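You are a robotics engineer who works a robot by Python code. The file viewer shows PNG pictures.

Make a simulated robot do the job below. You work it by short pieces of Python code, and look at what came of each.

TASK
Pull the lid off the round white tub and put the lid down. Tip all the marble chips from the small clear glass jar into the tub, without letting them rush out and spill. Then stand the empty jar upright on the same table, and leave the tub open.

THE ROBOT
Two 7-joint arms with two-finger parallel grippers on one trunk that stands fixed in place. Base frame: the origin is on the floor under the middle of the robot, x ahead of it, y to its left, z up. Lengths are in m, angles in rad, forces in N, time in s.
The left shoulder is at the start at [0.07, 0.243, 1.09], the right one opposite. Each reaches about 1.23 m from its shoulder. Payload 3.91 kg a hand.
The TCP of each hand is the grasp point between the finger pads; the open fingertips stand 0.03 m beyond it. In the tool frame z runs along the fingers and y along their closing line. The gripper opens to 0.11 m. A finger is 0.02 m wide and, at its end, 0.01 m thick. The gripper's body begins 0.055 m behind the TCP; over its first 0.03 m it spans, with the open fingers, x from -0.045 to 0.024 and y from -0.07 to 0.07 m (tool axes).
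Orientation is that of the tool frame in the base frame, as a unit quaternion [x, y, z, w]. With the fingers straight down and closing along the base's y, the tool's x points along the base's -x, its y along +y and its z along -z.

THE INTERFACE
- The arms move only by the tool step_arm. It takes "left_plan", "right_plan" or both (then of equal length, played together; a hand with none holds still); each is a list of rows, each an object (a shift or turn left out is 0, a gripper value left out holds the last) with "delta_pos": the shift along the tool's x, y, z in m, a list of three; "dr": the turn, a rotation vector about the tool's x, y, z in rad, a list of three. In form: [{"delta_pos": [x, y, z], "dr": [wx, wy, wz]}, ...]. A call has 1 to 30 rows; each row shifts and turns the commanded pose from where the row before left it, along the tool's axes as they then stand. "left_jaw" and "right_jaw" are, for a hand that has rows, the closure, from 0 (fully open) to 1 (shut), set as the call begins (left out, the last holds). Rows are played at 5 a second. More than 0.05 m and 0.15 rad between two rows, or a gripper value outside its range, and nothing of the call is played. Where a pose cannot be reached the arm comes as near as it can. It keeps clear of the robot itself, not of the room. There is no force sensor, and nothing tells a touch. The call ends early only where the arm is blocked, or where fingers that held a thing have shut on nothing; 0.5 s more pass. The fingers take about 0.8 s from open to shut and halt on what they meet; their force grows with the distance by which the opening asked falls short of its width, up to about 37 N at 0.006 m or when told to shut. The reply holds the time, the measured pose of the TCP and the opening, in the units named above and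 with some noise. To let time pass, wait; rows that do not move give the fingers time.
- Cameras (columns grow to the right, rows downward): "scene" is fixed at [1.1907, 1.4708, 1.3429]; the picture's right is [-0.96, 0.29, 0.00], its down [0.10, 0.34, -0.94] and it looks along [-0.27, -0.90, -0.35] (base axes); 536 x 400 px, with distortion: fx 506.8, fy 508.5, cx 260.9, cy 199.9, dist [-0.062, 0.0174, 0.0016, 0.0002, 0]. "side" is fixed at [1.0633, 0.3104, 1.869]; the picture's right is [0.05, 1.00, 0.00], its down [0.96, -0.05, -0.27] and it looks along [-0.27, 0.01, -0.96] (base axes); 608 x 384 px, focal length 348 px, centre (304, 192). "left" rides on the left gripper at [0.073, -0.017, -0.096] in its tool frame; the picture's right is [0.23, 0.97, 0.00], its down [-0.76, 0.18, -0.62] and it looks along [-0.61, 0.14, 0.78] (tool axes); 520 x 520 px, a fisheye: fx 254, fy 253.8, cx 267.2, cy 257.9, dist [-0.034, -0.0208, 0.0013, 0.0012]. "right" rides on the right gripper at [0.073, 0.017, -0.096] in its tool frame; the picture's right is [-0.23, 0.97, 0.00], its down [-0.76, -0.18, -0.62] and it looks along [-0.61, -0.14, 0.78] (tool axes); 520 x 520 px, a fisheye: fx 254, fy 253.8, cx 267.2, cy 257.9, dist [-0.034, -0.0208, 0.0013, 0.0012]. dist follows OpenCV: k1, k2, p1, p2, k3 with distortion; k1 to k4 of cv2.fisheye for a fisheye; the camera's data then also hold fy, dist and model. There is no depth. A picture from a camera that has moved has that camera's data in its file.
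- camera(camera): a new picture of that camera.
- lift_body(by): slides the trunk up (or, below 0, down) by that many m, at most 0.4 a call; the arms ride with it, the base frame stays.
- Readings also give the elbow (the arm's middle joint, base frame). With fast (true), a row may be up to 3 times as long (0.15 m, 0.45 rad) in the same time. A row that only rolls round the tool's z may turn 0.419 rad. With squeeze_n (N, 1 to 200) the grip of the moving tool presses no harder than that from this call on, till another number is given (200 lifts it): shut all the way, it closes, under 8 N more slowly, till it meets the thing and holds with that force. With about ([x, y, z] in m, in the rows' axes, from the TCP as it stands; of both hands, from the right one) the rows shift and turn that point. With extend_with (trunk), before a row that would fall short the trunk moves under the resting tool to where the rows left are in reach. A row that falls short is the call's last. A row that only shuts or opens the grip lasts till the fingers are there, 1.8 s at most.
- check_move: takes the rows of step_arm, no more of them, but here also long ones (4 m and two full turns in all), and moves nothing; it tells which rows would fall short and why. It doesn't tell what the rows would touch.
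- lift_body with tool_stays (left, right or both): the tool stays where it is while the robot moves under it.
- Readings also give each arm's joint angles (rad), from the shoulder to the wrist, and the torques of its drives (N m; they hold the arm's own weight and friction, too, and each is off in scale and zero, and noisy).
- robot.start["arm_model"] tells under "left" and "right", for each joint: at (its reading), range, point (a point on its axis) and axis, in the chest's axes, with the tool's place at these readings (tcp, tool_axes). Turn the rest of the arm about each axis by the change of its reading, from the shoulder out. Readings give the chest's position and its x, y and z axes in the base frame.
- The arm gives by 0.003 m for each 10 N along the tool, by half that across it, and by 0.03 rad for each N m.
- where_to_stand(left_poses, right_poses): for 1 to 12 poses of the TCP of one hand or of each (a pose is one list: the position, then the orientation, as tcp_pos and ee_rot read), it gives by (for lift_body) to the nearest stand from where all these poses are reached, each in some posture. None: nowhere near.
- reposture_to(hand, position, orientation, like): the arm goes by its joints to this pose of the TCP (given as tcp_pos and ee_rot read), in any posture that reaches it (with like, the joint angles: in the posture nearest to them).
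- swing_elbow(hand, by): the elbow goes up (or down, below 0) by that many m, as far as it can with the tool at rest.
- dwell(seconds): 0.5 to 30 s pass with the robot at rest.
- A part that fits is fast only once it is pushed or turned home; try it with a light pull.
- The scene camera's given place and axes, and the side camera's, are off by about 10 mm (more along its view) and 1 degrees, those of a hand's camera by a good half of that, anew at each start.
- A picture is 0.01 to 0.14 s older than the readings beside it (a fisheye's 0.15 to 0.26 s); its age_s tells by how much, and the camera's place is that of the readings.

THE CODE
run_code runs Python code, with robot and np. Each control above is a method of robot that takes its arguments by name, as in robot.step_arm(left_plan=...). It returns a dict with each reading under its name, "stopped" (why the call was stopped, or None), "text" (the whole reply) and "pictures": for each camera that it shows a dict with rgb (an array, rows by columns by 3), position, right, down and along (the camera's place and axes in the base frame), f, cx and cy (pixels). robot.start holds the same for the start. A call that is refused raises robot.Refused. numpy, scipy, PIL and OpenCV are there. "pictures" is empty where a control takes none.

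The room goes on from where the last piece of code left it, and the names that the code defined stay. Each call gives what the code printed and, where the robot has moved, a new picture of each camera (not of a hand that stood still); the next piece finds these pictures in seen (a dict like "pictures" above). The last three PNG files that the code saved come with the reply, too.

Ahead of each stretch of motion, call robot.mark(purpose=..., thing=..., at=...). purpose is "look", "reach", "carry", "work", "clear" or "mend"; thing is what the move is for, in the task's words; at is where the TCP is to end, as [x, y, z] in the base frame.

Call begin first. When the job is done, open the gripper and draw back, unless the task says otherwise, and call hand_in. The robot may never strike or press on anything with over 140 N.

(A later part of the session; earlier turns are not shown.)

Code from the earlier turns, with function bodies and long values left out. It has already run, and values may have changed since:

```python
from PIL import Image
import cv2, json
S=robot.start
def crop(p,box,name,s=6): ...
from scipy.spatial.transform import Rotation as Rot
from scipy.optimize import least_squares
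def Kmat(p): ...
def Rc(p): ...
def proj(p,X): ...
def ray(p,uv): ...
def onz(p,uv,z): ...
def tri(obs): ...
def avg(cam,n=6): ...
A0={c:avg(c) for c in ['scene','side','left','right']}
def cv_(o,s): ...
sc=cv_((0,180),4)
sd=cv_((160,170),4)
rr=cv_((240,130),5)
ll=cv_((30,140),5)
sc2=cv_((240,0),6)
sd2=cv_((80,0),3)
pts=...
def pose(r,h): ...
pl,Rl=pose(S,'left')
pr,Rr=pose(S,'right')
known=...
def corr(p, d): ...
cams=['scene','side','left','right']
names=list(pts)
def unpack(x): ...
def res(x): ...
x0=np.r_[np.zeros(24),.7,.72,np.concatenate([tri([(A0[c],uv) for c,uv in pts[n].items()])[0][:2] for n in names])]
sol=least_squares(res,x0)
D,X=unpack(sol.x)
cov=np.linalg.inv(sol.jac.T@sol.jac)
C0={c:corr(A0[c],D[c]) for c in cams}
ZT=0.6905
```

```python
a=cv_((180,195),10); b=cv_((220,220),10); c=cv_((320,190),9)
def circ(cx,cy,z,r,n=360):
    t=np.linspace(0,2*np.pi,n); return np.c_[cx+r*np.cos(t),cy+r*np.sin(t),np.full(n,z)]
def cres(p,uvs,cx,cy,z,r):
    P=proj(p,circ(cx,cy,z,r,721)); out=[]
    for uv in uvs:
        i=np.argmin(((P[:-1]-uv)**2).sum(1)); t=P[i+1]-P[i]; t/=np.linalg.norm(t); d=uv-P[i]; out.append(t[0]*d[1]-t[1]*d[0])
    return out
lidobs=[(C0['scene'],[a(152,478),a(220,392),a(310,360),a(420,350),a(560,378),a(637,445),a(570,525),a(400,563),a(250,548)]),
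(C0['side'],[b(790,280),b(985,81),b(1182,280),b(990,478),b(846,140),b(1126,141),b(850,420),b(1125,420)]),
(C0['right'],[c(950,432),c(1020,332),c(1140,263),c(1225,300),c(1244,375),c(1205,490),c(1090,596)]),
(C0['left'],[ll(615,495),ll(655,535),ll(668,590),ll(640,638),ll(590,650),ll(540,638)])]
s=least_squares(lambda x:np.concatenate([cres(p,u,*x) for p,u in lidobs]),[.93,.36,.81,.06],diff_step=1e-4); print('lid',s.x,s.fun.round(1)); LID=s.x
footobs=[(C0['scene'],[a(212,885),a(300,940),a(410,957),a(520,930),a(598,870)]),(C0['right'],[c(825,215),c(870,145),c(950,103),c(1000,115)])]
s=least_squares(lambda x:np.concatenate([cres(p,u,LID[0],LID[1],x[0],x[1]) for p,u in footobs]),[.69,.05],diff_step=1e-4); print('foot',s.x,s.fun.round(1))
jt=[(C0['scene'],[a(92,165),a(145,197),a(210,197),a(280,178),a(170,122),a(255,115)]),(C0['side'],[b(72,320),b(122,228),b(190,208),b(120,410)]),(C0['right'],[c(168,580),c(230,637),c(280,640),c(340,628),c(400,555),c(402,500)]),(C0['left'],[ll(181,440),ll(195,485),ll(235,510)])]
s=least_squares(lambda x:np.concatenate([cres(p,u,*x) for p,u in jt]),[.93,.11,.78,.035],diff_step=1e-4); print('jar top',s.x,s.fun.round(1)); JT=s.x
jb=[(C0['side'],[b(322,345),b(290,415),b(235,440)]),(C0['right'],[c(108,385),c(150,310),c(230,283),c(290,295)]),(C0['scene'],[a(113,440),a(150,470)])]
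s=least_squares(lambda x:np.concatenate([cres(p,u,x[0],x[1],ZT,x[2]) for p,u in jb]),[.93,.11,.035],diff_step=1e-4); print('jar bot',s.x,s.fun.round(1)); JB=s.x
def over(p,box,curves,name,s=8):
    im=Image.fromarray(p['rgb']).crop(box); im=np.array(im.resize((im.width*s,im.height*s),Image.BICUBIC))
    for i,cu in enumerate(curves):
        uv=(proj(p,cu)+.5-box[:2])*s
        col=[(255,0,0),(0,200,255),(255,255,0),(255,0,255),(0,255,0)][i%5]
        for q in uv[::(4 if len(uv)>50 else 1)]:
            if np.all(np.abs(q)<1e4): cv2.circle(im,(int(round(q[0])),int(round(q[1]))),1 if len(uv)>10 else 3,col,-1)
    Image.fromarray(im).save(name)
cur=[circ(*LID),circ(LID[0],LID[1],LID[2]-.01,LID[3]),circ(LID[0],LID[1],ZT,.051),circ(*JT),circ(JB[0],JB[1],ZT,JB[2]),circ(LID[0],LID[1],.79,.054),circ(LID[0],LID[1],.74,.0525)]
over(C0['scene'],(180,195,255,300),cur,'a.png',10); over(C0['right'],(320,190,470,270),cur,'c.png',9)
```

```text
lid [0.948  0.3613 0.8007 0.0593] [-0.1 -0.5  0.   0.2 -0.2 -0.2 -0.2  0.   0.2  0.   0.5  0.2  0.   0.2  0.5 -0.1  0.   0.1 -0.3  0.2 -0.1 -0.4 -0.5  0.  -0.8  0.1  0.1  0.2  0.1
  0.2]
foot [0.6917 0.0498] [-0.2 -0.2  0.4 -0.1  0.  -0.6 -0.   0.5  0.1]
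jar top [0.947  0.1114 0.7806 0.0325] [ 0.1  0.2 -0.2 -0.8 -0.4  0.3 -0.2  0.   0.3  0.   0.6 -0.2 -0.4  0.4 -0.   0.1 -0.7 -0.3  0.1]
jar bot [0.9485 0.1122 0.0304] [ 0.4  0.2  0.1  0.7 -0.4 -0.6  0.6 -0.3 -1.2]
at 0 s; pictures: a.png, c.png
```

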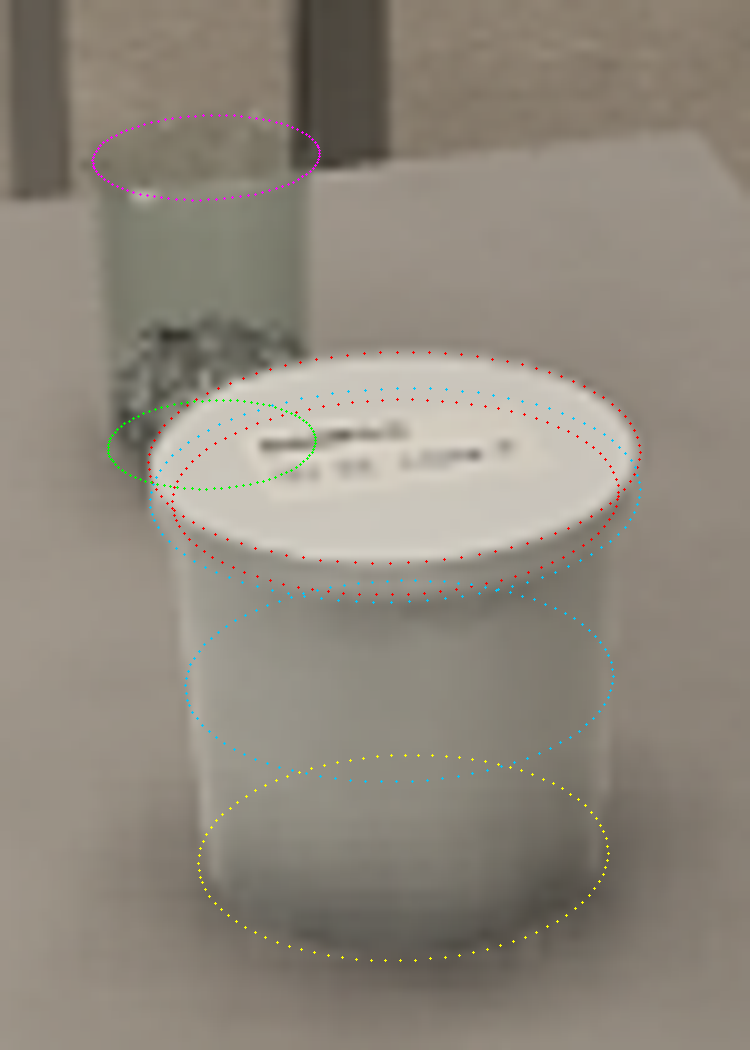

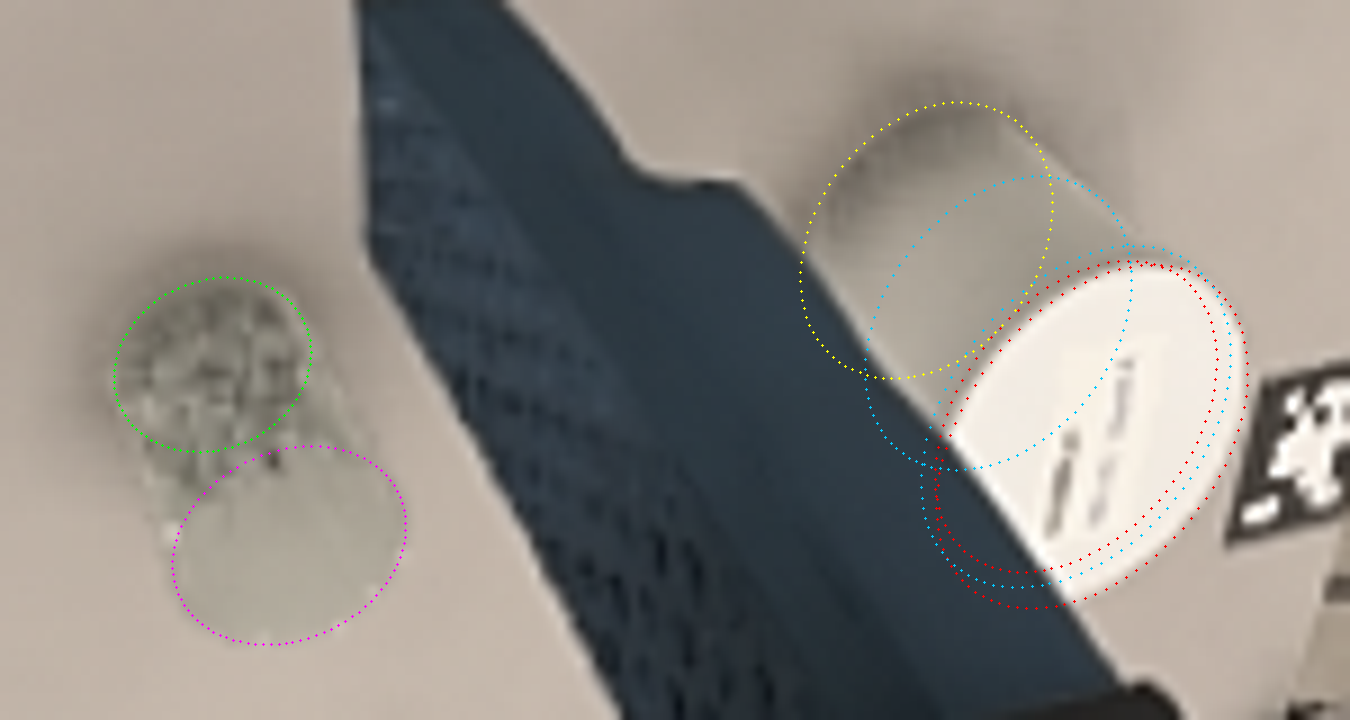

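```python
AM=S['arm_model']; CH=np.array(S['chest position']); CA=np.array(S['chest axes']).T
def fk(h,q,ch=CH,ca=CA):
    m=AM[h]; R=np.eye(3); t=np.zeros(3); P=[];Ax=[]
    for i in range(7):
        p=R@np.array(m['point'][i])+t; ax=R@np.array(m['axis'][i]); P.append(p);Ax.append(ax)
        Q=Rot.from_rotvec(ax/np.linalg.norm(ax)*(q[i]-m['at'][i])).as_matrix(); R=Q@R; t=Q@(t-p)+p
    return ch+ca@(R@np.array(m['tcp'])+t), ca@R@np.array(m['tool_axes']).T, ch+np.array(P)@ca.T, np.array(Ax)@ca.T
def track(h,q,poses):
    q=np.array(q,float); out=[]
    for p,R in poses:
        for it in range(40):
            x,Rx,P,Ax=fk(h,q); e=np.r_[p-x,Rot.from_matrix(R@Rx.T).as_rotvec()]
            if np.linalg.norm(e)<1e-4: break
            J=np.r_[np.cross(Ax,x-P).T,Ax.T]; q+=np.clip(J.T@np.linalg.solve(J@J.T+1e-4*np.eye(6),e),-.2,.2)
        out.append(q.copy())
    return np.array(out)
def ori(head,pitch,roll=0):
    # fingers along heading, pitched down; roll 0: camera on top
    h,p=np.radians([head,pitch]); z=np.array([np.cos(h)*np.cos(p),np.sin(h)*np.cos(p),-np.sin(p)]); x=np.array([np.cos(h)*np.sin(p),np.sin(h)*np.sin(p),np.cos(p)])
    return np.c_[x,np.cross(z,x),z]@Rot.from_rotvec([0,0,np.radians(roll)]).as_matrix()
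def rows(p0,R0,poses):
    out=[]
    for p,R in poses:
        out.append({'delta_pos':(R0.T@(p-p0)).tolist(),'dr':Rot.from_matrix(R0.T@R).as_rotvec().tolist()}); p0,R0=p,R
    return out
def mx(rw): return max(np.linalg.norm(r['delta_pos']) for r in rw),max(np.linalg.norm(r['dr']) for r in rw)
def ease(n,a=.25):
    t=(np.arange(n)+.5)/n; v=np.minimum(1,np.minimum(t,1-t)/a); return np.cumsum(v)/v.sum()
def line(p0,R0,p1,R1,n,via=None,a=.25):
    w=Rot.from_matrix(R0.T@R1).as_rotvec(); out=[]
    for s in ease(n,a):
        p=p0+(p1-p0)*s if via is None else (1-s)**2*p0+2*s*(1-s)*np.array(via)+s*s*p1
        out.append((p,R0@Rot.from_rotvec(w*s).as_matrix()))
    return out
print(fk('left',S['left_joint angles'])[0],pl, fk('right',S['right_joint angles'])[0],pr)
TUB=np.array([.948,.3613]); JAR=np.array([.9477,.1118])
Rt=ori(38,18); pt=np.r_[TUB,ZT+.04]-Rt[:,2]*.02
for sg in (1,-1):
    ps=[(pr+(pt-Rt[:,2]*.11-pr)*s, ori(38*s,90-72*s,sg*180*(1-s))) for s in ease(30,.1)]
    Q=track('right',S['right_joint angles'],ps); print('right',sg,mx(rows(pr,Rr,ps))); print(Q[[0,5,10,15,20,25,29]].round(2), fk('right',Q[-1])[2][3])
    print(robot.check_move(right_plan=rows(pr,Rr,ps))['text'])
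print(Rot.from_matrix(Rr.T@Rt).as_rotvec())
for rl in (90,-90):
    R1=ori(-48,0,rl); p1=np.r_[TUB,.796]-R1[:,2]*(.055+.03+.05)
    ps=line(pl,Rl,p1,R1,30); Q=track('left',S['left_joint angles'],ps); print('left',rl,R1[:,1],mx(rows(pl,Rl,ps))); print(Q[[0,5,10,15,20,25,29]].round(2), fk('left',Q[-1])[2][3])
    print(robot.check_move(left_plan=rows(pl,Rl,ps))['text'])
```

```text
[0.6057 0.5908 1.1602] [0.614  0.5953 1.1529] [ 0.6322 -0.0246  1.1457] [ 0.6407 -0.0197  1.1393]
right 1 (np.float64(0.01934757050729305), np.float64(0.148315844816584))
[[ 1.58  0.48 -1.11  1.92 -1.4   2.01 -1.68]
 [ 1.53  0.43 -1.18  1.94 -1.69  1.89 -2.33]
 [ 1.51  0.39 -1.32  1.94 -1.97  1.67 -3.01]
 [ 1.51  0.35 -1.51  1.9  -2.24  1.38 -3.6 ]
 [ 1.53  0.28 -1.72  1.8  -2.53  1.07 -4.06]
 [ 1.53  0.18 -1.91  1.64 -2.93  0.81 -4.34]
 [ 1.5   0.11 -1.99  1.52 -3.19  0.72 -4.42]] [ 0.6097 -0.2708  1.0372]
right hand would fall short: row 23, 24, 25, 26, 27, 28, 29 (row 23: joint 3, 5, 7 at its end (1 is at the shoulder); short by 0.011 m and 0.087 rad; another posture of the arm reaches the last pose; with extend_with the robot looks for a place from which the rows are in reach)
right -1 (np.float64(0.01934757050729305), np.float64(0.11849334039854649))
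[[ 1.58  0.48 -1.11  1.92 -1.4   2.   -1.64]
 [ 1.55  0.43 -1.2   1.94 -1.67  1.87 -1.28]
 [ 1.46  0.38 -1.26  1.94 -2.01  1.72 -0.82]
 [ 1.3   0.31 -1.27  1.9  -2.37  1.54 -0.37]
 [ 1.09  0.24 -1.22  1.8  -2.71  1.31  0.04]
 [ 0.85  0.12 -1.08  1.64 -2.98  0.96  0.42]
 [ 0.74  0.04 -0.99  1.52 -3.06  0.74  0.58]] [ 0.4514 -0.2371  0.7037]
right hand would fall short: row 26, 27, 28, 29 (row 26: joint 5 at its end (1 is at the shoulder); short by 0.01 m and 0.07 rad; another posture of the arm reaches the last pose; with extend_with the robot looks for a place from which the rows are in reach)
[-1.5058  0.5189  2.0668]
left 90 [-0. -0. -1.] (np.float64(0.02007470410987687), np.float64(0.07534721278200655))
[[ 1.78  1.39 -1.32  1.82  1.74 -2.    0.48]
 [ 1.72  1.41 -1.33  1.81  1.81 -1.82  0.53]
 [ 1.59  1.43 -1.37  1.79  1.97 -1.4   0.55]
 [ 1.43  1.42 -1.43  1.74  2.21 -0.96  0.45]
 [ 1.2   1.34 -1.4   1.66  2.68 -0.63  0.08]
 [ 0.88  1.2  -1.17  1.55  3.18 -0.56 -0.39]
 [ 0.81  1.15 -1.1   1.51  3.28 -0.57 -0.48]] [0.263  0.7222 0.9295]
every row is in reach
left -90 [-0. -0.  1.] (np.float64(0.020074704109876867), np.float64(0.11682472533822233))
[[ 1.78  1.39 -1.32  1.83  1.73 -2.    0.47]
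 [ 1.73  1.42 -1.33  1.91  1.59 -1.79  0.29]
 [ 1.61  1.49 -1.4   2.05  1.31 -1.26 -0.  ]
 [ 1.46  1.5  -1.52  2.05  0.99 -0.64 -0.23]
 [ 1.12  1.4  -1.38  1.88  0.38 -0.03 -0.15]
 [ 0.79  1.2  -1.07  1.6   0.16  0.44 -0.4 ]
 [ 0.79  1.15 -1.07  1.51  0.11  0.57 -0.46]] [0.2616 0.7214 0.9254]
every row is in reach
at 0 s; pictures: scene, side
```

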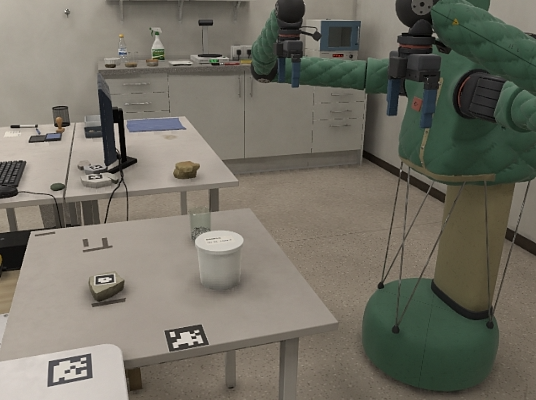

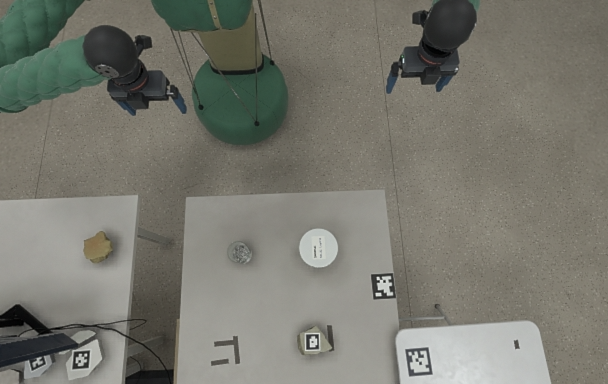

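```python
OFF={h:pose(S,h)[0]-fk(h,S[h+'_joint angles'])[0] for h in('left','right')}
def ik(h,q,poses): return track(h,q,[(p-OFF[h],R) for p,R in poses])
RT=ori(-45,18); PT=np.r_[TUB,ZT+.04]-RT[:,2]*.02
PT0=PT-RT[:,2]*.115+[0,0,.02]
qL=ik('left',[.8,1.15,-1.1,1.5,0.1,.57,-2.0],[(PT0,RT)])[0]; print(PT0,qL,fk('left',qL)[2][3])
RLd=ori(40,0,90); PL0=np.r_[TUB,.796]-RLd[:,2]*(.055+.03+.07)+[0,0,.015]
qR=ik('right',[1.15,.1,-1.5,1.55,0.,-.7,-.33],[(PL0,RLd)])[0]; print(PL0,qR,fk('right',qR)[2][3])
for h,q in(('left',qL),('right',qR)):
    q0=np.array(S[h+'_joint angles'])
    for s in np.linspace(0,1,11):
        x,R,P,_=fk(h,q0+(q-q0)*s); print(h,round(s,1),(x+OFF[h]).round(3),R[:,2].round(2),P[5].round(2),P[3].round(2))
# later poses
RJ=ori(-15,12); PJ=np.r_[JAR,ZT+.045]-RJ[:,2]*.012
seq=[(PT,RT),(PT0,RT),(PJ-RJ[:,2]*.1,RJ),(PJ,RJ)]+[(np.array([.93,.29,.85]),ori(-15,12-r/130*12,-r)) for r in (0,45,90,130,150)]
print(ik('left',qL,seq).round(2))
seq=[(np.r_[TUB,.796]-RLd[:,2]*.085,RLd),(np.array([.8,.15,.8]),ori(20,0,90)),(np.array([.708,0.02,.696]),ori(0,0,90)),(np.array([.62,-0.05,.72]),ori(0,0,90))]
Q=ik('right',qR,seq); print(Q.round(2),[fk('right',q)[2][3] for q in Q])
```

```text
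[0.8572 0.4521 0.7922] [ 1.1792  1.2276 -1.5071  1.6335 -0.2626  0.3443 -1.5716] [0.2723 0.7381 1.0092]
[0.8293 0.2617 0.811 ] [ 0.9356  0.236  -1.3087  1.6434 -0.4388 -0.599  -0.208 ] [ 0.5065 -0.3353  0.7805]
left 0.0 [0.614 0.595 1.153] [ 0.01  0.   -1.  ] [0.6  0.59 1.35] [0.19 0.77 1.13]
left 0.1 [0.683 0.607 1.117] [ 0.22  0.07 -0.97] [0.63 0.59 1.31] [0.2  0.77 1.12]
left 0.2 [0.746 0.622 1.088] [ 0.42  0.15 -0.9 ] [0.66 0.59 1.27] [0.22 0.76 1.11]
left 0.3 [0.802 0.634 1.066] [ 0.6   0.22 -0.77] [0.68 0.59 1.22] [0.23 0.76 1.1 ]
left 0.4 [0.85  0.637 1.048] [ 0.75  0.24 -0.61] [0.7  0.59 1.17] [0.23 0.76 1.09]
left 0.5 [0.886 0.628 1.03 ] [ 0.87  0.2  -0.45] [0.71 0.58 1.12] [0.24 0.76 1.08]
left 0.6 [0.911 0.606 1.006] [ 0.95  0.1  -0.3 ] [0.72 0.58 1.07] [0.25 0.75 1.07]
left 0.7 [0.923 0.572 0.972] [ 0.98 -0.07 -0.2 ] [0.73 0.58 1.02] [0.26 0.75 1.05]
left 0.8 [0.918 0.53  0.925] [ 0.94 -0.28 -0.17] [0.73 0.58 0.97] [0.26 0.75 1.04]
left 0.9 [0.897 0.488 0.865] [ 0.84 -0.49 -0.21] [0.73 0.58 0.91] [0.27 0.74 1.03]
left 1.0 [0.857 0.452 0.792] [ 0.67 -0.67 -0.31] [0.72 0.58 0.86] [0.27 0.74 1.01]
right 0.0 [ 0.641 -0.02   1.139] [ 0.01  0.   -1.  ] [ 0.63 -0.03  1.34] [ 0.56 -0.47  1.11]
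right 0.1 [0.636 0.043 1.102] [-0.15  0.25 -0.96] [ 0.66 -0.01  1.29] [ 0.57 -0.46  1.08]
right 0.2 [0.631 0.103 1.078] [-0.29  0.48 -0.83] [0.68 0.01 1.24] [ 0.57 -0.44  1.05]
right 0.3 [0.632 0.157 1.066] [-0.37  0.68 -0.63] [0.69 0.02 1.19] [ 0.57 -0.43  1.01]
right 0.4 [0.642 0.202 1.058] [-0.38  0.84 -0.39] [0.71 0.04 1.14] [ 0.57 -0.42  0.98]
right 0.5 [0.665 0.238 1.05 ] [-0.3   0.94 -0.16] [0.71 0.05 1.09] [ 0.57 -0.4   0.94]
right 0.6 [0.698 0.263 1.034] [-0.14  0.99  0.04] [0.72 0.07 1.03] [ 0.56 -0.39  0.91]
right 0.7 [0.738 0.278 1.003] [0.09 0.98 0.17] [0.71 0.09 0.98] [ 0.55 -0.38  0.88]
right 0.8 [0.778 0.282 0.956] [0.34 0.92 0.2 ] [0.71 0.1  0.92] [ 0.54 -0.36  0.84]
right 0.9 [0.811 0.276 0.891] [0.58 0.8  0.14] [0.69 0.12 0.87] [ 0.52 -0.35  0.81]
right 1.0 [0.829 0.262 0.811] [ 0.77  0.64 -0.  ] [0.68 0.13 0.82] [ 0.51 -0.34  0.78]
[[ 1.15  1.02 -1.5   1.47 -0.26  0.3  -1.6 ]
 [ 1.18  1.23 -1.51  1.63 -0.26  0.34 -1.58]
 [ 0.98  0.82 -1.39  1.94 -0.28 -0.84 -1.62]
 [ 1.02  0.68 -1.39  1.69 -0.27 -0.73 -1.62]
 [ 1.15  0.98 -1.39  1.8  -0.04 -0.56 -1.7 ]
 [ 0.8   0.89 -0.94  1.8   0.   -0.52 -1.22]
 [ 0.56  0.72 -0.56  1.79  0.13 -0.48 -0.83]
 [ 0.43  0.51 -0.31  1.78  0.32 -0.46 -0.57]
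 [ 0.4   0.42 -0.21  1.78  0.43 -0.46 -0.43]]
[[ 0.95  0.12 -1.28  1.43 -0.49 -0.5  -0.17]
 [ 0.76  0.32 -1.19  1.83 -0.57 -0.94 -0.28]
 [ 0.5   0.45 -1.17  1.97 -0.88 -1.24 -0.16]
 [ 0.4   0.61 -1.17  2.2  -0.91 -1.3  -0.18]] [array([ 0.5172, -0.2737,  0.7836]), array([ 0.4424, -0.3827,  0.7203]), array([ 0.3228, -0.447 ,  0.655 ]), array([ 0.2647, -0.5271,  0.6702])]
at 0 s; pictures: none, as the robot has not moved
```

```python
def ike(h,q0,p,R,ez):
    def f(q):
        x,Rx,P,_=fk(h,q); return np.r_[(x+OFF[h]-p)*3,Rot.from_matrix(R@Rx.T).as_rotvec(),P[3][2]-ez]
    s=least_squares(f,q0); return s.x
seq=[(PT,RT)]+line(PT,RT,PT0,RT,4)+line(PT0,RT,PJ-RJ[:,2]*.1,RJ,10,via=[.75,.4,.8])+[(PJ,RJ)]+[(np.array([.93,.29,.85]),ori(-15,12-r/130*12,-r)) for r in (0,22,45,67,90,110,130,150)]
for ez in (.85,.76):
    q=ike('left',[.5,.9,-.6,1.6,1.5,-.6,-2.5],PT0,RT,ez); print(ez,q)
    Q=ik('left',q,seq); print(np.c_[Q,[fk('left',k)[2][3] for k in Q]].round(2))
```

```text
0.85 [ 0.4927  1.0415 -0.532   1.6333  1.9992 -0.589  -4.0933]
[[ 0.63  0.84 -0.66  1.47  1.88 -0.57 -4.09  0.32  0.63  0.8 ]
 [ 0.61  0.88 -0.64  1.5   1.89 -0.57 -4.08  0.3   0.64  0.81]
 [ 0.57  0.94 -0.6   1.56  1.93 -0.58 -4.08  0.28  0.67  0.82]
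 [ 0.52  1.01 -0.56  1.61  1.98 -0.58 -4.09  0.25  0.69  0.84]
 [ 0.49  1.04 -0.54  1.63  2.   -0.59 -4.09  0.24  0.7   0.85]
 [ 0.48  1.06 -0.54  1.66  1.99 -0.56 -4.07  0.23  0.7   0.85]
 [ 0.46  1.09 -0.56  1.72  1.94 -0.46 -3.99  0.22  0.71  0.87]
 [ 0.49  1.15 -0.67  1.82  1.77 -0.3  -3.77  0.21  0.73  0.89]
 [ 0.54  1.17 -0.78  1.9   1.19 -0.2  -3.16  0.21  0.73  0.9 ]
 [ 0.34  1.01 -0.5   1.96  0.84 -0.37 -2.94  0.2   0.69  0.81]
 [ 0.27  0.83 -0.4   2.    0.62 -0.51 -2.86  0.21  0.63  0.74]
 [ 0.26  0.65 -0.37  2.01  0.42 -0.63 -2.82  0.22  0.56  0.68]
 [ 0.27  0.47 -0.38  1.98  0.22 -0.7  -2.8   0.24  0.48  0.63]
 [ 0.29  0.37 -0.39  1.95  0.1  -0.73 -2.78  0.25  0.42  0.61]
 [ 0.29  0.33 -0.39  1.94  0.06 -0.74 -2.78  0.25  0.4   0.6 ]
 [ 0.43  0.26 -0.43  1.69  0.06 -0.64 -2.8   0.32  0.36  0.63]
 [ 0.5   0.56 -0.35  1.8   0.42 -0.7  -2.85  0.32  0.52  0.7 ]
 [ 0.45  0.44 -0.22  1.8   0.46 -0.72 -2.65  0.32  0.46  0.66]
 [ 0.41  0.3  -0.09  1.8   0.5  -0.74 -2.45  0.31  0.4   0.63]
 [ 0.4   0.17  0.03  1.79  0.54 -0.76 -2.26  0.31  0.33  0.61]
 [ 0.41  0.04  0.14  1.79  0.59 -0.8  -2.06  0.32  0.27  0.61]
 [ 0.42 -0.08  0.25  1.79  0.62 -0.83 -1.88  0.32  0.21  0.61]
 [ 0.45 -0.18  0.35  1.78  0.66 -0.87 -1.68  0.33  0.16  0.62]
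 [ 0.48 -0.28  0.45  1.78  0.68 -0.91 -1.48  0.34  0.11  0.64]]
0.76 [ 0.3614  0.8408 -0.2057  1.6333  1.7187 -0.811  -3.9914]
[[ 0.5   0.68 -0.35  1.47  1.62 -0.77 -4.03  0.31  0.57  0.73]
 [ 0.48  0.71 -0.33  1.5   1.64 -0.77 -4.02  0.3   0.58  0.74]
 [ 0.44  0.77 -0.29  1.56  1.67 -0.79 -4.    0.27  0.61  0.75]
 [ 0.39  0.82 -0.24  1.61  1.71 -0.8  -4.    0.25  0.63  0.76]
 [ 0.36  0.85 -0.22  1.63  1.73 -0.8  -3.99  0.23  0.64  0.76]
 [ 0.35  0.86 -0.21  1.66  1.71 -0.78 -3.97  0.23  0.64  0.76]
 [ 0.3   0.88 -0.21  1.72  1.66 -0.71 -3.89  0.21  0.65  0.76]
 [ 0.25  0.9  -0.23  1.82  1.51 -0.6  -3.72  0.19  0.66  0.77]
 [ 0.23  0.9  -0.26  1.9   1.27 -0.52 -3.48  0.18  0.66  0.76]
 [ 0.21  0.8  -0.24  1.96  0.99 -0.56 -3.26  0.18  0.62  0.72]
 [ 0.2   0.66 -0.22  2.    0.74 -0.64 -3.14  0.19  0.57  0.67]
 [ 0.21  0.5  -0.22  2.01  0.52 -0.71 -3.07  0.21  0.49  0.63]
 [ 0.22  0.33 -0.24  1.98  0.3  -0.75 -3.04  0.22  0.41  0.6 ]
 [ 0.24  0.22 -0.26  1.95  0.18 -0.75 -3.02  0.23  0.35  0.58]
 [ 0.24  0.19 -0.26  1.94  0.13 -0.75 -3.01  0.23  0.33  0.58]
 [ 0.38  0.14 -0.29  1.69  0.13 -0.65 -3.03  0.3   0.3   0.6 ]
 [ 0.45  0.41 -0.19  1.8   0.47 -0.78 -3.07  0.32  0.45  0.66]
 [ 0.42  0.28 -0.07  1.8   0.49 -0.8  -2.88  0.32  0.39  0.63]
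 [ 0.41  0.14  0.05  1.8   0.53 -0.82 -2.67  0.32  0.32  0.61]
 [ 0.42  0.01  0.17  1.79  0.56 -0.86 -2.47  0.32  0.25  0.61]
 [ 0.44 -0.13  0.29  1.79  0.59 -0.9  -2.26  0.33  0.18  0.62]
 [ 0.47 -0.23  0.4   1.79  0.61 -0.93 -2.06  0.34  0.13  0.63]
 [ 0.52 -0.33  0.51  1.78  0.63 -0.97 -1.85  0.35  0.09  0.65]
 [ 0.57 -0.41  0.62  1.78  0.65 -1.01 -1.63  0.37  0.04  0.68]]
at 0 s; pictures: none, as the robot has not moved
```

```python
def quat(R): return Rot.from_matrix(R).as_quat().tolist()
robot.mark(purpose='reach',thing='round white tub',at=PT.tolist())
r=robot.reposture_to(hand='left',position=PT0.tolist(),orientation=quat(RT),like=qL.tolist())
print(r['text'])
A1={c:avg(c,4) for c in ['scene','side','left']}
r1=r
```

```text
time_s: 5.8
left_tcp_pos: [0.856, 0.4526, 0.7923]
left_ee_rot: [0.748, -0.309, 0.542, 0.227]
left_finger_gap: 0.1099
left_joint angles: [1.176, 1.227, -1.497, 1.63, -0.272, 0.347, -1.566]
left_joint torques: [31.95, 13.86, 17.9, 1.6, 0.28, -0.04, -0.01]
left_elbow: [0.2703, 0.7385, 1.0096]
right_tcp_pos: [0.6404, -0.0195, 1.1395]
right_ee_rot: [0.0, 1.0, -0.001, -0.001]
right_finger_gap: 0.1099
right_joint angles: [1.588, 0.489, -1.094, 1.943, -1.374, 2.012, -1.641]
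right_joint torques: [41.51, 0.84, 14.43, 0.03, -0.41, 0.24, -0.15]
right_elbow: [0.5635, -0.4636, 1.1155]
trunk travel left (down, up): [-0.535, 0.405]
chest position: [0.0095, 0.0033, 1.0884]
chest axes: [[1.0, 0.0, -0.0092], [0.0, 1.0, -0.0032], [0.0092, 0.0032, 1.0]]
at 6 s; pictures: scene, left, side
```

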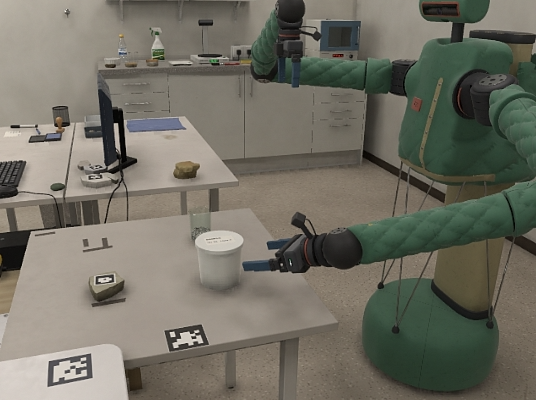

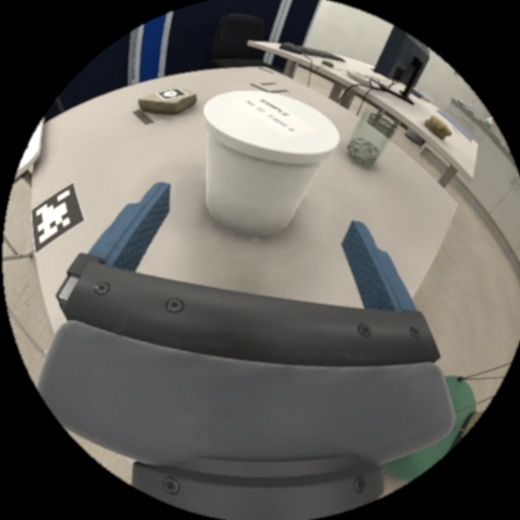

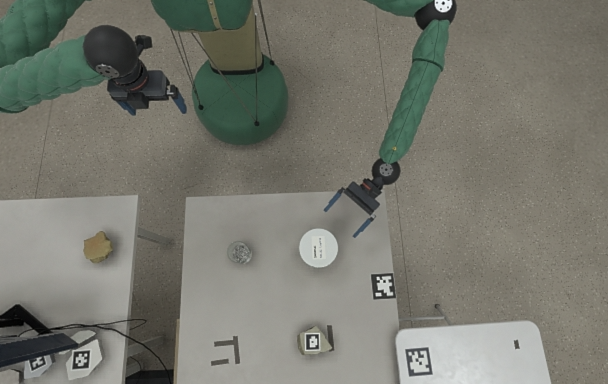

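```python
C1={c:corr(A1[c],D[c]) for c in A1}
cur=[circ(*LID),circ(LID[0],LID[1],LID[2]-.01,LID[3]),circ(LID[0],LID[1],ZT,.0498),circ(*JT),circ(JB[0],JB[1],ZT,JB[2]),circ(LID[0],LID[1],.78,.054)]
over(C1['left'],(190,80,410,250),cur,'a.png',6)
crop(A1['side'],(290,170,410,280),'b.png',9)
crop(A1['scene'],(185,200,335,300),'c.png',8)
```

```text
at 6 s; pictures: a.png, b.png, c.png
```

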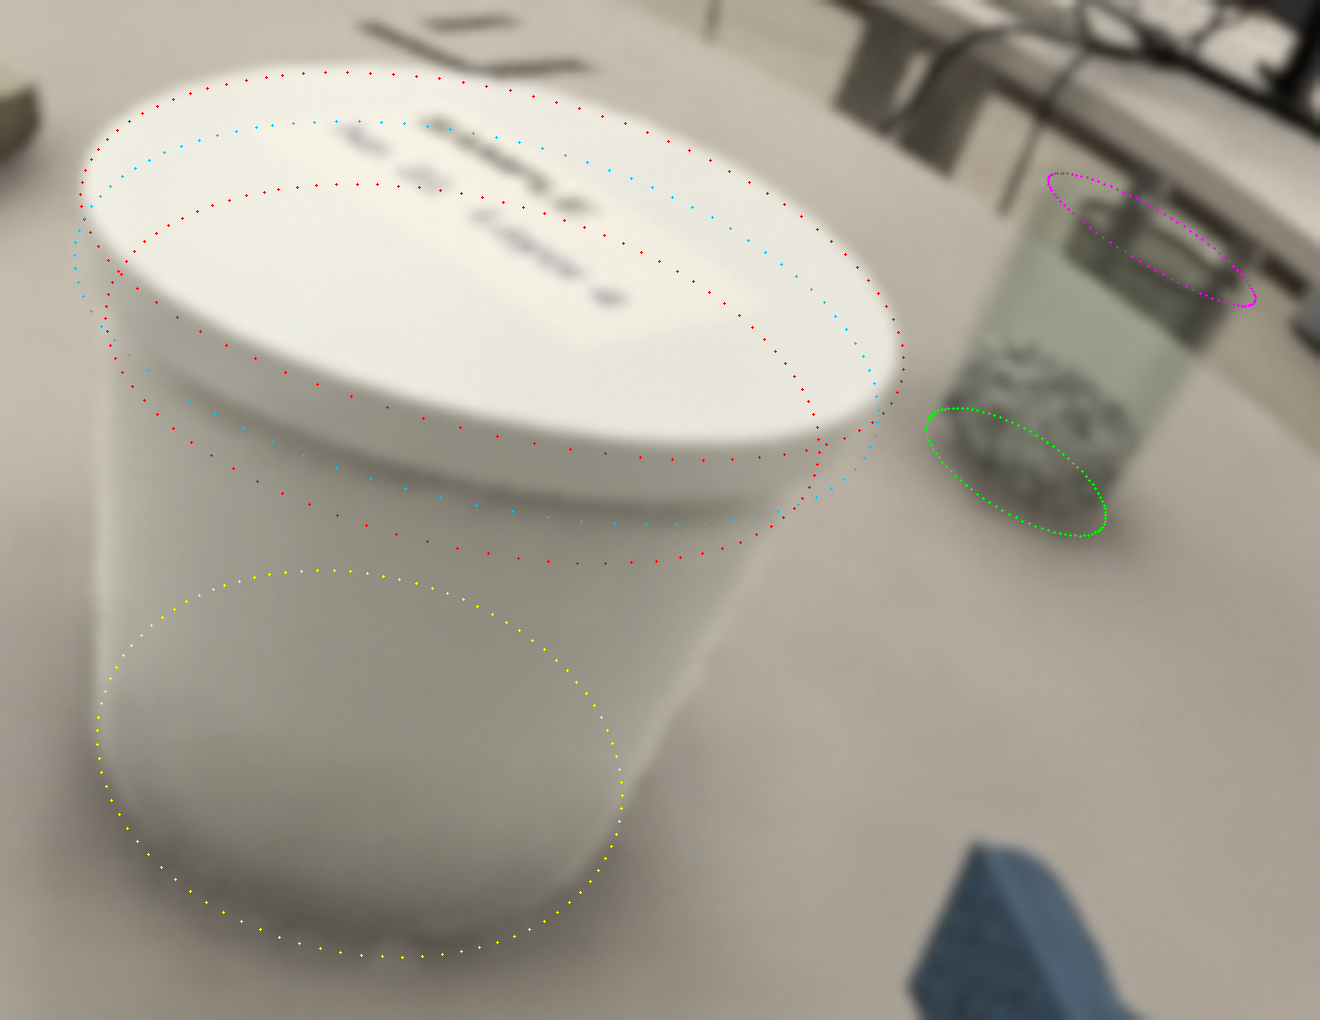

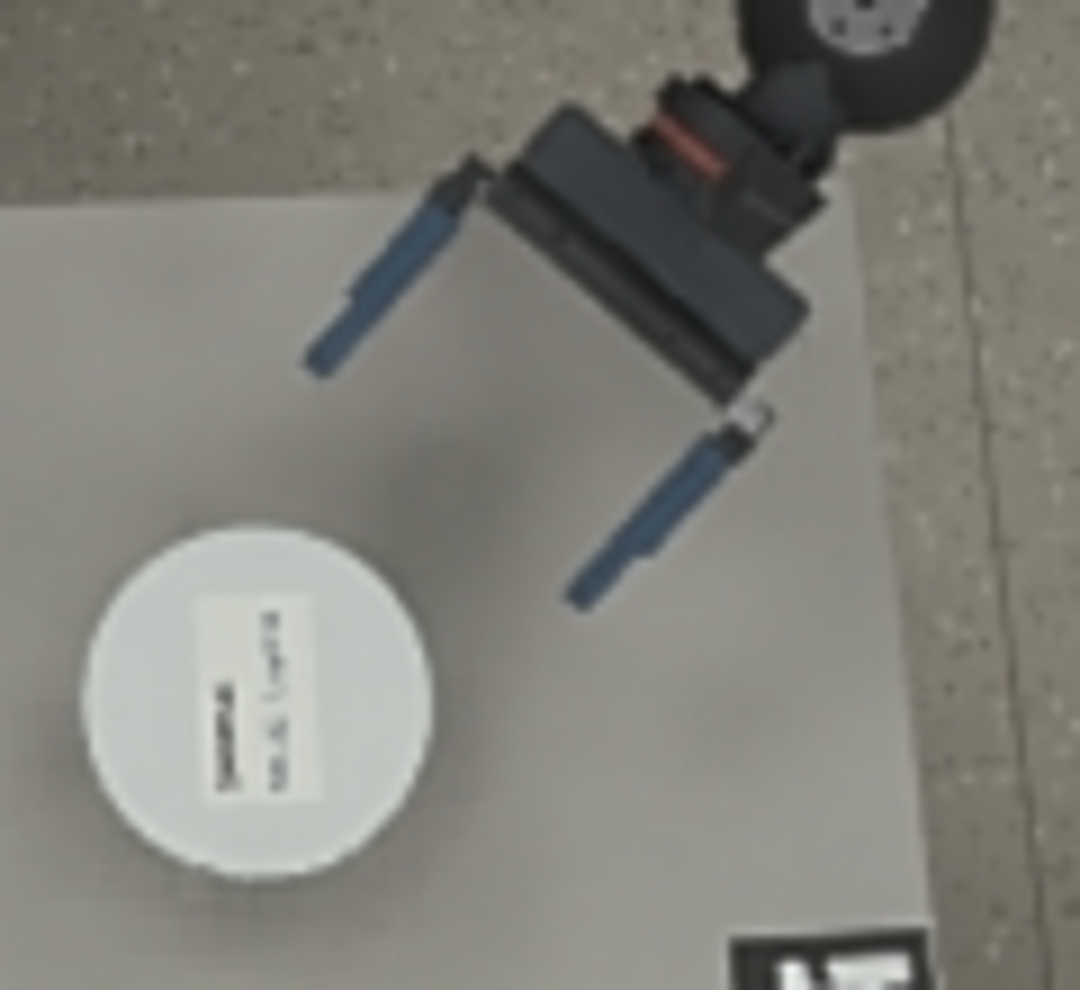

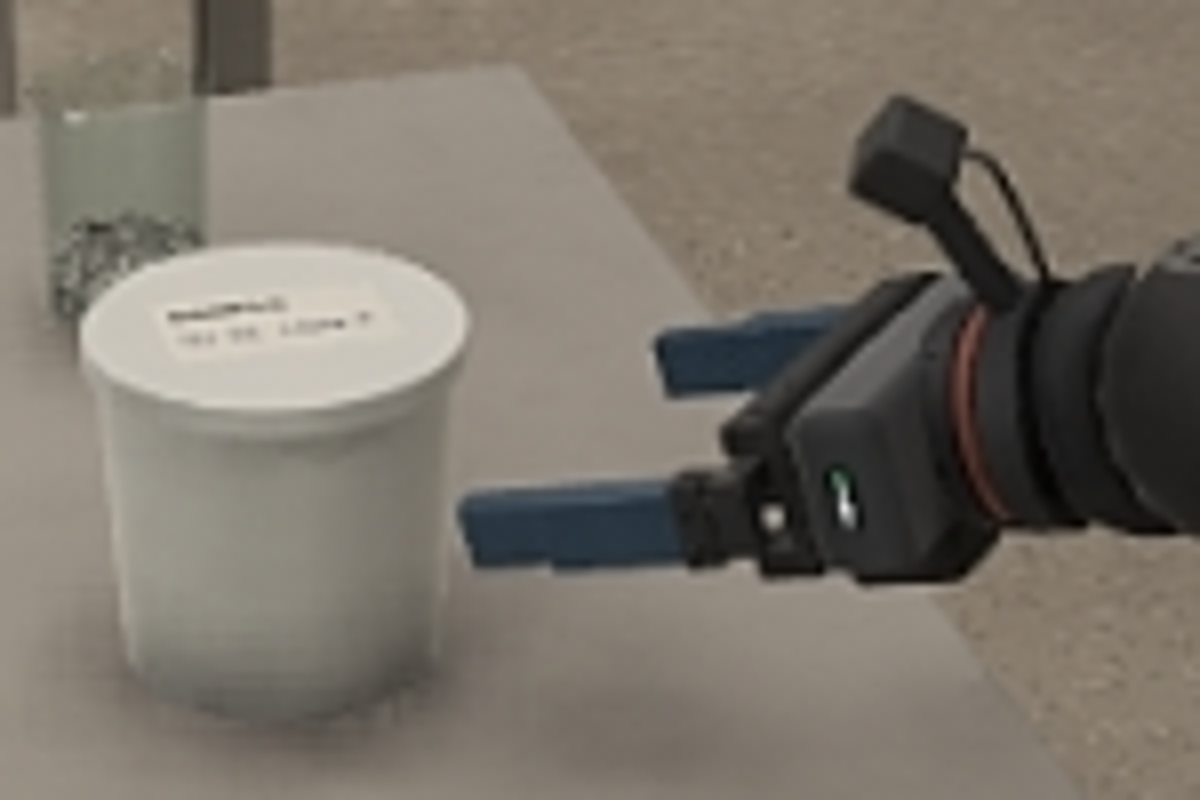

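```python
crop(A1['left'],(20,160,190,270),'a.png',7)
crop(A1['left'],(330,170,480,320),'b.png',7)
crop(A1['left'],(120,55,300,135),'c.png',7)
```

```text
at 6 s; pictures: a.png, b.png, c.png
```

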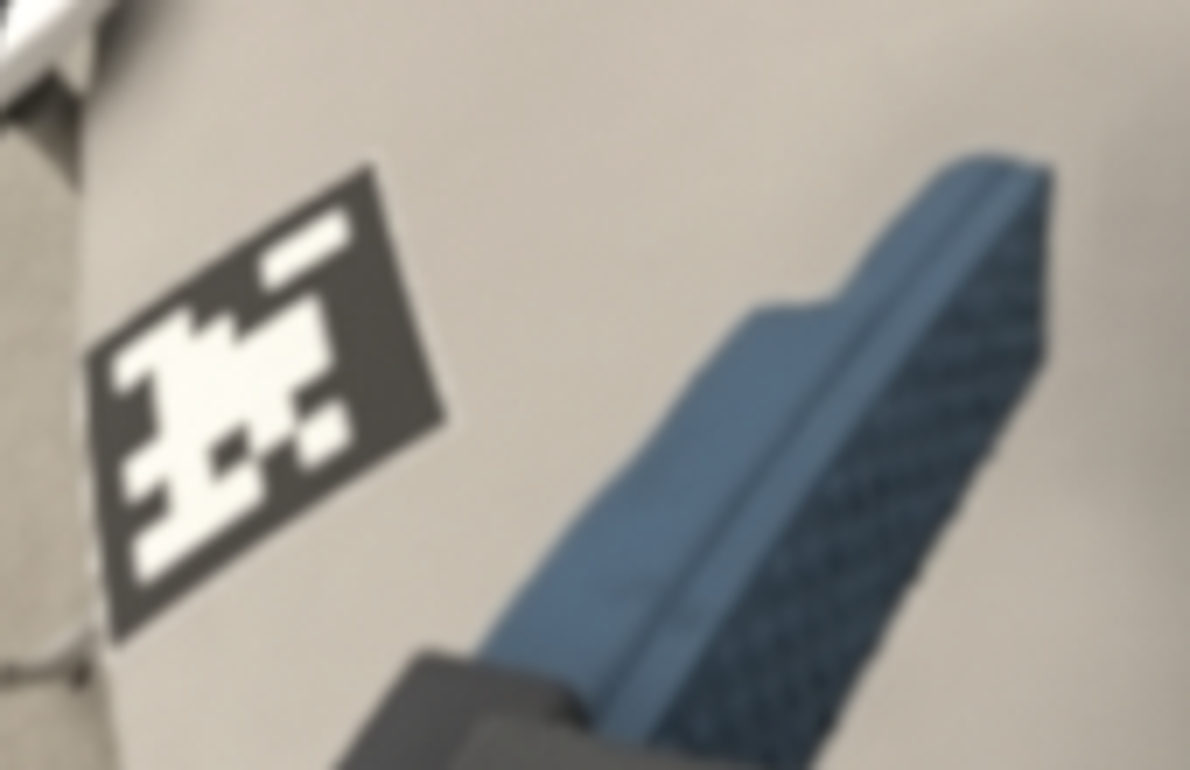

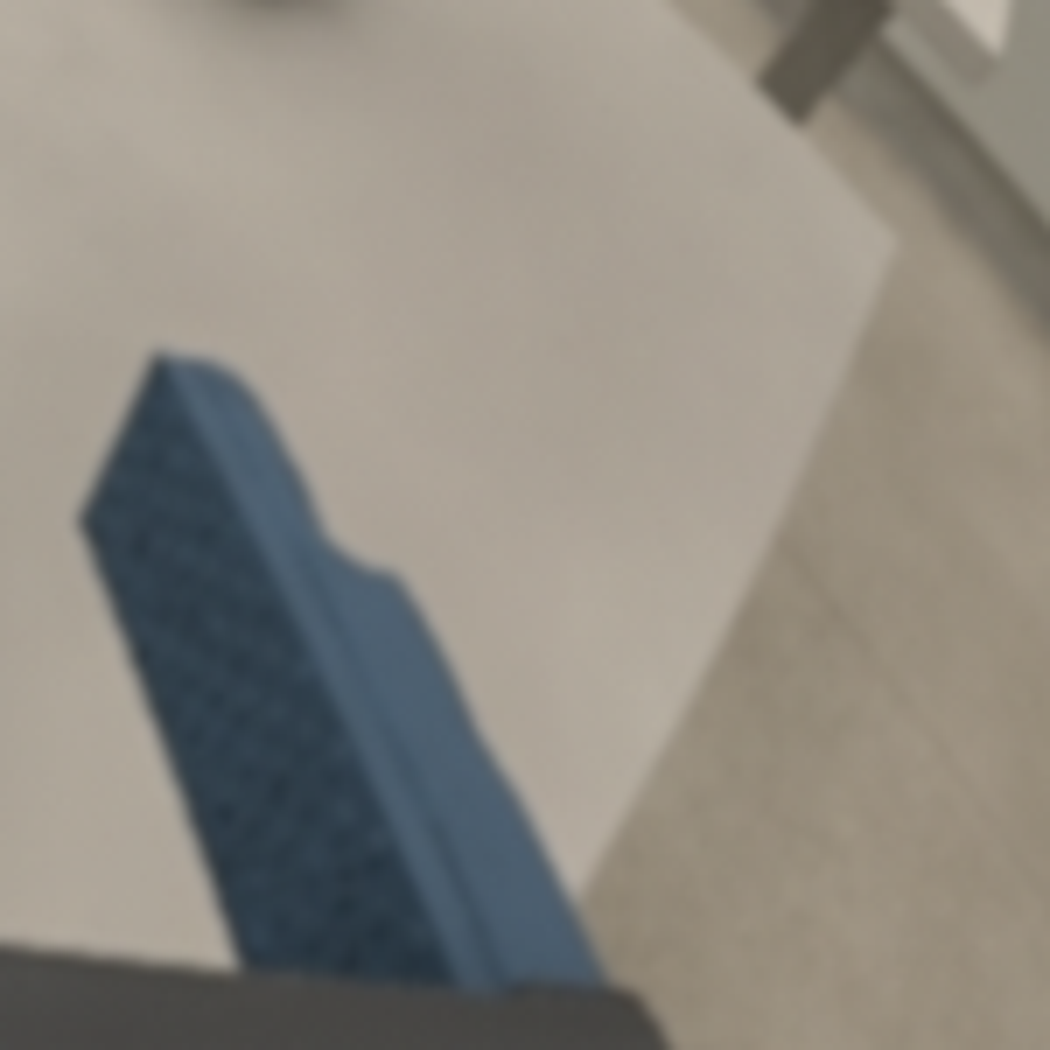

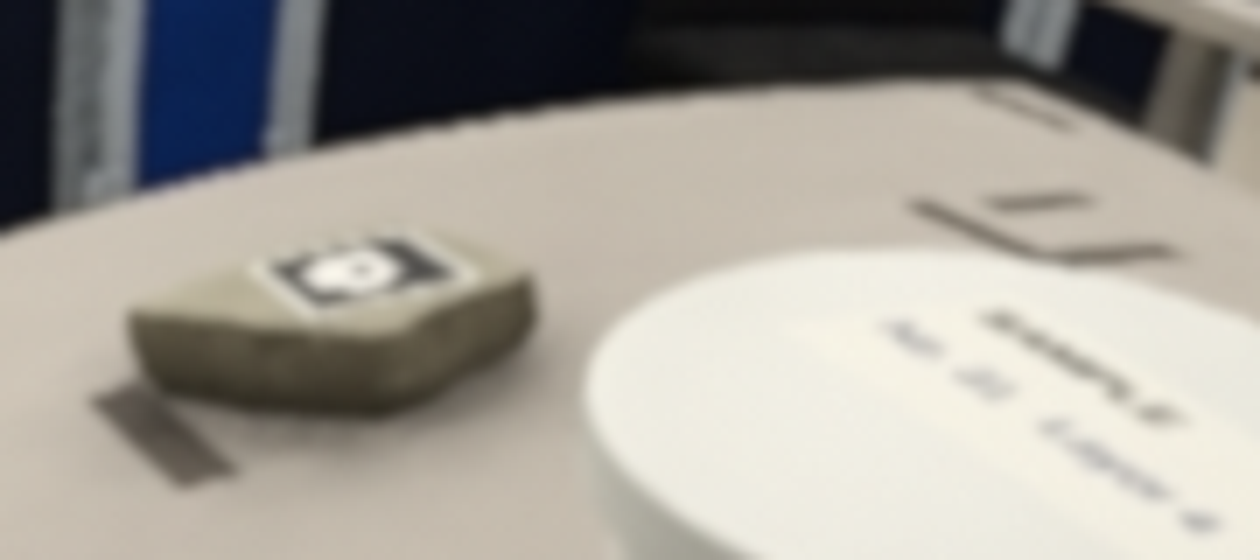

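```python
PIC={'scene':('scene',A0['scene']),'side':('side',A0['side']),'left':('left',A0['left']),'right':('right',A0['right']),'L1':('left',A1['left'])}
OP=[(c,n,uv) for n,o in pts.items() for c,uv in o.items()]
u=cv_((20,160),7); v=cv_((330,170),7); w=cv_((120,55),7); e=cv_((190,80),6)
OP+=[('L1','T1',u(448,421)),('L1','T2',u(113,650)),('L1','T3',u(85,355)),('L1','T4',u(371,160)),('L1','C1',v(900,237)),('L1','Ta',w(212,480)),('L1','Tc',w(910,202)),('L1','Td',w(1092,199)),('L1','Te',w(1178,250))]
pl1,Rl1=pose(r1,'left'); s3=cv_((290,170),9); s4=cv_((185,200),8)
OK_=[k for k in known if k[0] in('scene','side')]+[('side',pl1+Rl1@[0,.06,.03],s3(312,372)),('side',pl1+Rl1@[0,-.06,.03],s3(573,604)),('scene',pl1+Rl1@[0,-.06,.03],s4(470,532)),('scene',pl1+Rl1@[0,.06,.03],s4(665,364))]
# pad corners: picture, tool pose, sign x, y, pixel
OF=[('L1',(pl1,Rl1),1,-.055,u(1053,165)),('L1',(pl1,Rl1),-1,-.055,u(1046,360)),('L1',(pl1,Rl1),1,.055,v(157,350)),('L1',(pl1,Rl1),-1,.055,v(78,520)),('right',(pr,Rr),1,.055,rr(598,300)),('right',(pr,Rr),-1,.055,rr(604,435))]
nm={id(C0[c]):c for c in cams}
OC=[(nm[id(p)],'lid',uv) for p,uv in lidobs]+[(nm[id(p)],'foot',uv) for p,uv in footobs]+[(nm[id(p)],'jt',uv) for p,uv in jt]+[(nm[id(p)],'jb',uv) for p,uv in jb]
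OC+=[('L1','lid',[e(82,185),e(150,98),e(340,64),e(600,109),e(800,215),e(902,355),e(850,418),e(690,443),e(500,417),e(300,355),e(150,278)]),('L1','skirt',[e(200,375),e(350,443),e(500,482),e(660,500)]),('L1','foot',[e(150,850),e(300,930),e(420,946),e(560,895)])]
# silhouettes of the walls
OS=[('L1','tub',[e(108,370),e(101,500),e(96,620),e(94,700),e(780,550),e(715,650),e(650,755)]),('scene','tub',[a(174,580),a(186,700),a(199,820),a(617,550),a(613,680),a(608,800)]),('L1','jar',[e(1030,215),e(985,305),e(945,385),e(1225,320),e(1170,405),e(1120,485)]),('scene','jar',[a(101,230),a(108,380),a(308,220),a(311,330)])]
par={'zt':ZT,'zu':.72,'tx':.948,'ty':.3613,'zl':.801,'rl':.059,'hs':.009,'rf':.05,'rt':.054,'jx':.9477,'jy':.1118,'jz':.78,'jrt':.032,'jr':.03,'fw':.01,'fz':.03,'fx':0.}
for n in names: par[n+'x'],par[n+'y']=X[n][:2]
for c_ in cams:
    for i in range(6): par[c_+str(i)]=D[c_][i]
def cam_of(g,k):
    c_,p=PIC[k]; d=np.array([g[c_+str(i)] for i in range(6)])
    if c_ in('left','right'): d=d+[g.get('n'+k+str(i),0) for i in range(6)]
    return corr(p,d)
def circles(g): return {'lid':(g['tx'],g['ty'],g['zl'],g['rl']),'skirt':(g['tx'],g['ty'],g['zl']-g['hs'],g['rl']),'foot':(g['tx'],g['ty'],g['zt'],g['rf']),'jt':(g['jx'],g['jy'],g['jz'],g['jrt']),'jb':(g['jx'],g['jy'],g['zt'],g['jr'])}
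def sil(p,uvs,cx,cy,rf):
    o=np.array(p['position']); out=[]
    for d in ray(p,uvs):
        t=(np.array([cx,cy])-o[:2])@d[:2]/(d[:2]@d[:2]); q=o+t*d; out.append((np.hypot(q[0]-cx,q[1]-cy)-rf(q[2]))/t*p['f'])
    return np.array(out)
LATE=set()
def BA(show=True):
    for k in PIC:
        if PIC[k][0] in('left','right'):
            for i in range(6): par.setdefault('n'+k+str(i),0.)
    if LATE: par.setdefault('dx',0.); par.setdefault('dy',0.)
    keys=list(par)
    def f(x,lab=False):
        g=dict(zip(keys,x-1)); C={k:cam_of(g,k) for k in PIC}; r=[]; ci=circles(g)
        sh=lambda k:np.array([g['dx'],g['dy'],0,0]) if k in LATE else np.zeros(4)
        for k,n,uv in OP: r.append(((k,n),(proj(C[k],[g[n+'x'],g[n+'y'],g['zu' if n[0]=='U' else 'zt']])[0]-uv)/.5))
        for k,Xk,uv in OK_: r.append(((k,'tip'),(proj(C[k],Xk)[0]-uv)/.7))
        for k,(p,R),sx,y,uv in OF: r.append(((k,'pad'),(proj(C[k],p+R@[g['fx']+sx*g['fw'],y,g['fz']])[0]-uv)/.7))
        for k,n,uv in OC: r.append(((k,n),np.array(cres(C[k],uv,*(np.array(ci[n])+(sh(k) if n[0]!='j' else 0))))/(.6 if n in('lid','skirt') else 1.5)))
        for k,n,uv in OS: r.append(((k,'s'+n),(sil(C[k],uv,g['tx']+sh(k)[0],g['ty']+sh(k)[1],lambda z:g['rf']+(g['rt']-g['rf'])*(z-g['zt'])/.1) if n=='tub' else sil(C[k],uv,g['jx'],g['jy'],lambda z:g['jr']))/.6))
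        for c_ in cams:
            s=[.007,.007,.015,.012,.012,.012] if c_ in('scene','side') else [.004,.004,.006,.007,.007,.007]
            r.append(((c_,'prior'),np.array([g[c_+str(i)] for i in range(6)])/s))
        for k in PIC:
            if 'n'+k+'0' in g: r.append(((k,'noise'),np.array([g['n'+k+str(i)] for i in range(6)])/([.0003]*3+[.0015]*3)))
        r.append(('f',np.array([(g['fw']-.01)/.0005,(g['fz']-.03)/.0005,g['fx']/.0003])))
        if LATE: r.append(('d',np.array([g['dx'],g['dy']])/.003))
        return r if lab else np.concatenate([b_ for a_,b_ in r])
    s=least_squares(f,np.array([par[k] for k in keys])+1,diff_step=1e-6,max_nfev=15); sd_=np.sqrt(np.diag(np.linalg.inv(s.jac.T@s.jac)))
    par.update(zip(keys,s.x-1)); print('cost',s.cost,len(s.fun))
    print({k:(round(float(par[k]),4),round(float(sd_[i]),4)) for i,k in enumerate(keys) if i<21 or k in('dx','dy')})
    for c_ in cams: D[c_]=np.array([par[c_+str(i)] for i in range(6)]); print(c_,D[c_])
    for a_,b_ in f(s.x,True):
        if np.abs(b_).max()>1.5: print(a_,b_.round(1))
BA()
```

```text
cost 43.441156974051125 300
{'zt': (0.6913, 0.0008), 'zu': (0.7214, 0.0011), 'tx': (0.9487, 0.0005), 'ty': (0.361, 0.0006), 'zl': (0.801, 0.0006), 'rl': (0.0589, 0.0003), 'hs': (0.0086, 0.0003), 'rf': (0.0497, 0.0004), 'rt': (0.0548, 0.0005), 'jx': (0.9491, 0.0008), 'jy': (0.112, 0.0014), 'jz': (0.7808, 0.0018), 'jrt': (0.0322, 0.0013), 'jr': (0.0299, 0.0004), 'fw': (0.0094, 0.0002), 'fz': (0.0298, 0.0004), 'fx': (-0.0, 0.0003), 'C1x': (0.743, 0.0011), 'C1y': (-0.0862, 0.0016), 'C2x': (0.7432, 0.0009), 'C2y': (0.6091, 0.001)}
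scene [-0.0008  0.0063  0.0236 -0.0067  0.0103 -0.0056]
side [ 0.0021 -0.0002 -0.0006 -0.0074 -0.0011 -0.0092]
left [ 0.0024  0.0062 -0.002  -0.0087  0.0061  0.0035]
right [-0.0026  0.002  -0.0032 -0.0011  0.0024  0.0009]
('right', 'T3') [-0.1 -1.5]
('left', 'T3') [-0.   1.6]
('right', 'U3') [-1.7  1.5]
('L1', 'lid') [ 0.8  0.5 -0.2 -0.7 -1.9 -0.  -0.3  0.2 -0.2 -0.9 -0.3]
('L1', 'stub') [-1.6 -0.7  0.3  0.9  2.3  0.1 -1.5]
('scene', 'prior') [-0.1  0.9  1.6 -0.6  0.9 -0.5]
('left', 'prior') [ 0.6  1.6 -0.3 -1.2  0.9  0.5]
at 6 s; pictures: none, as the robot has not moved
```

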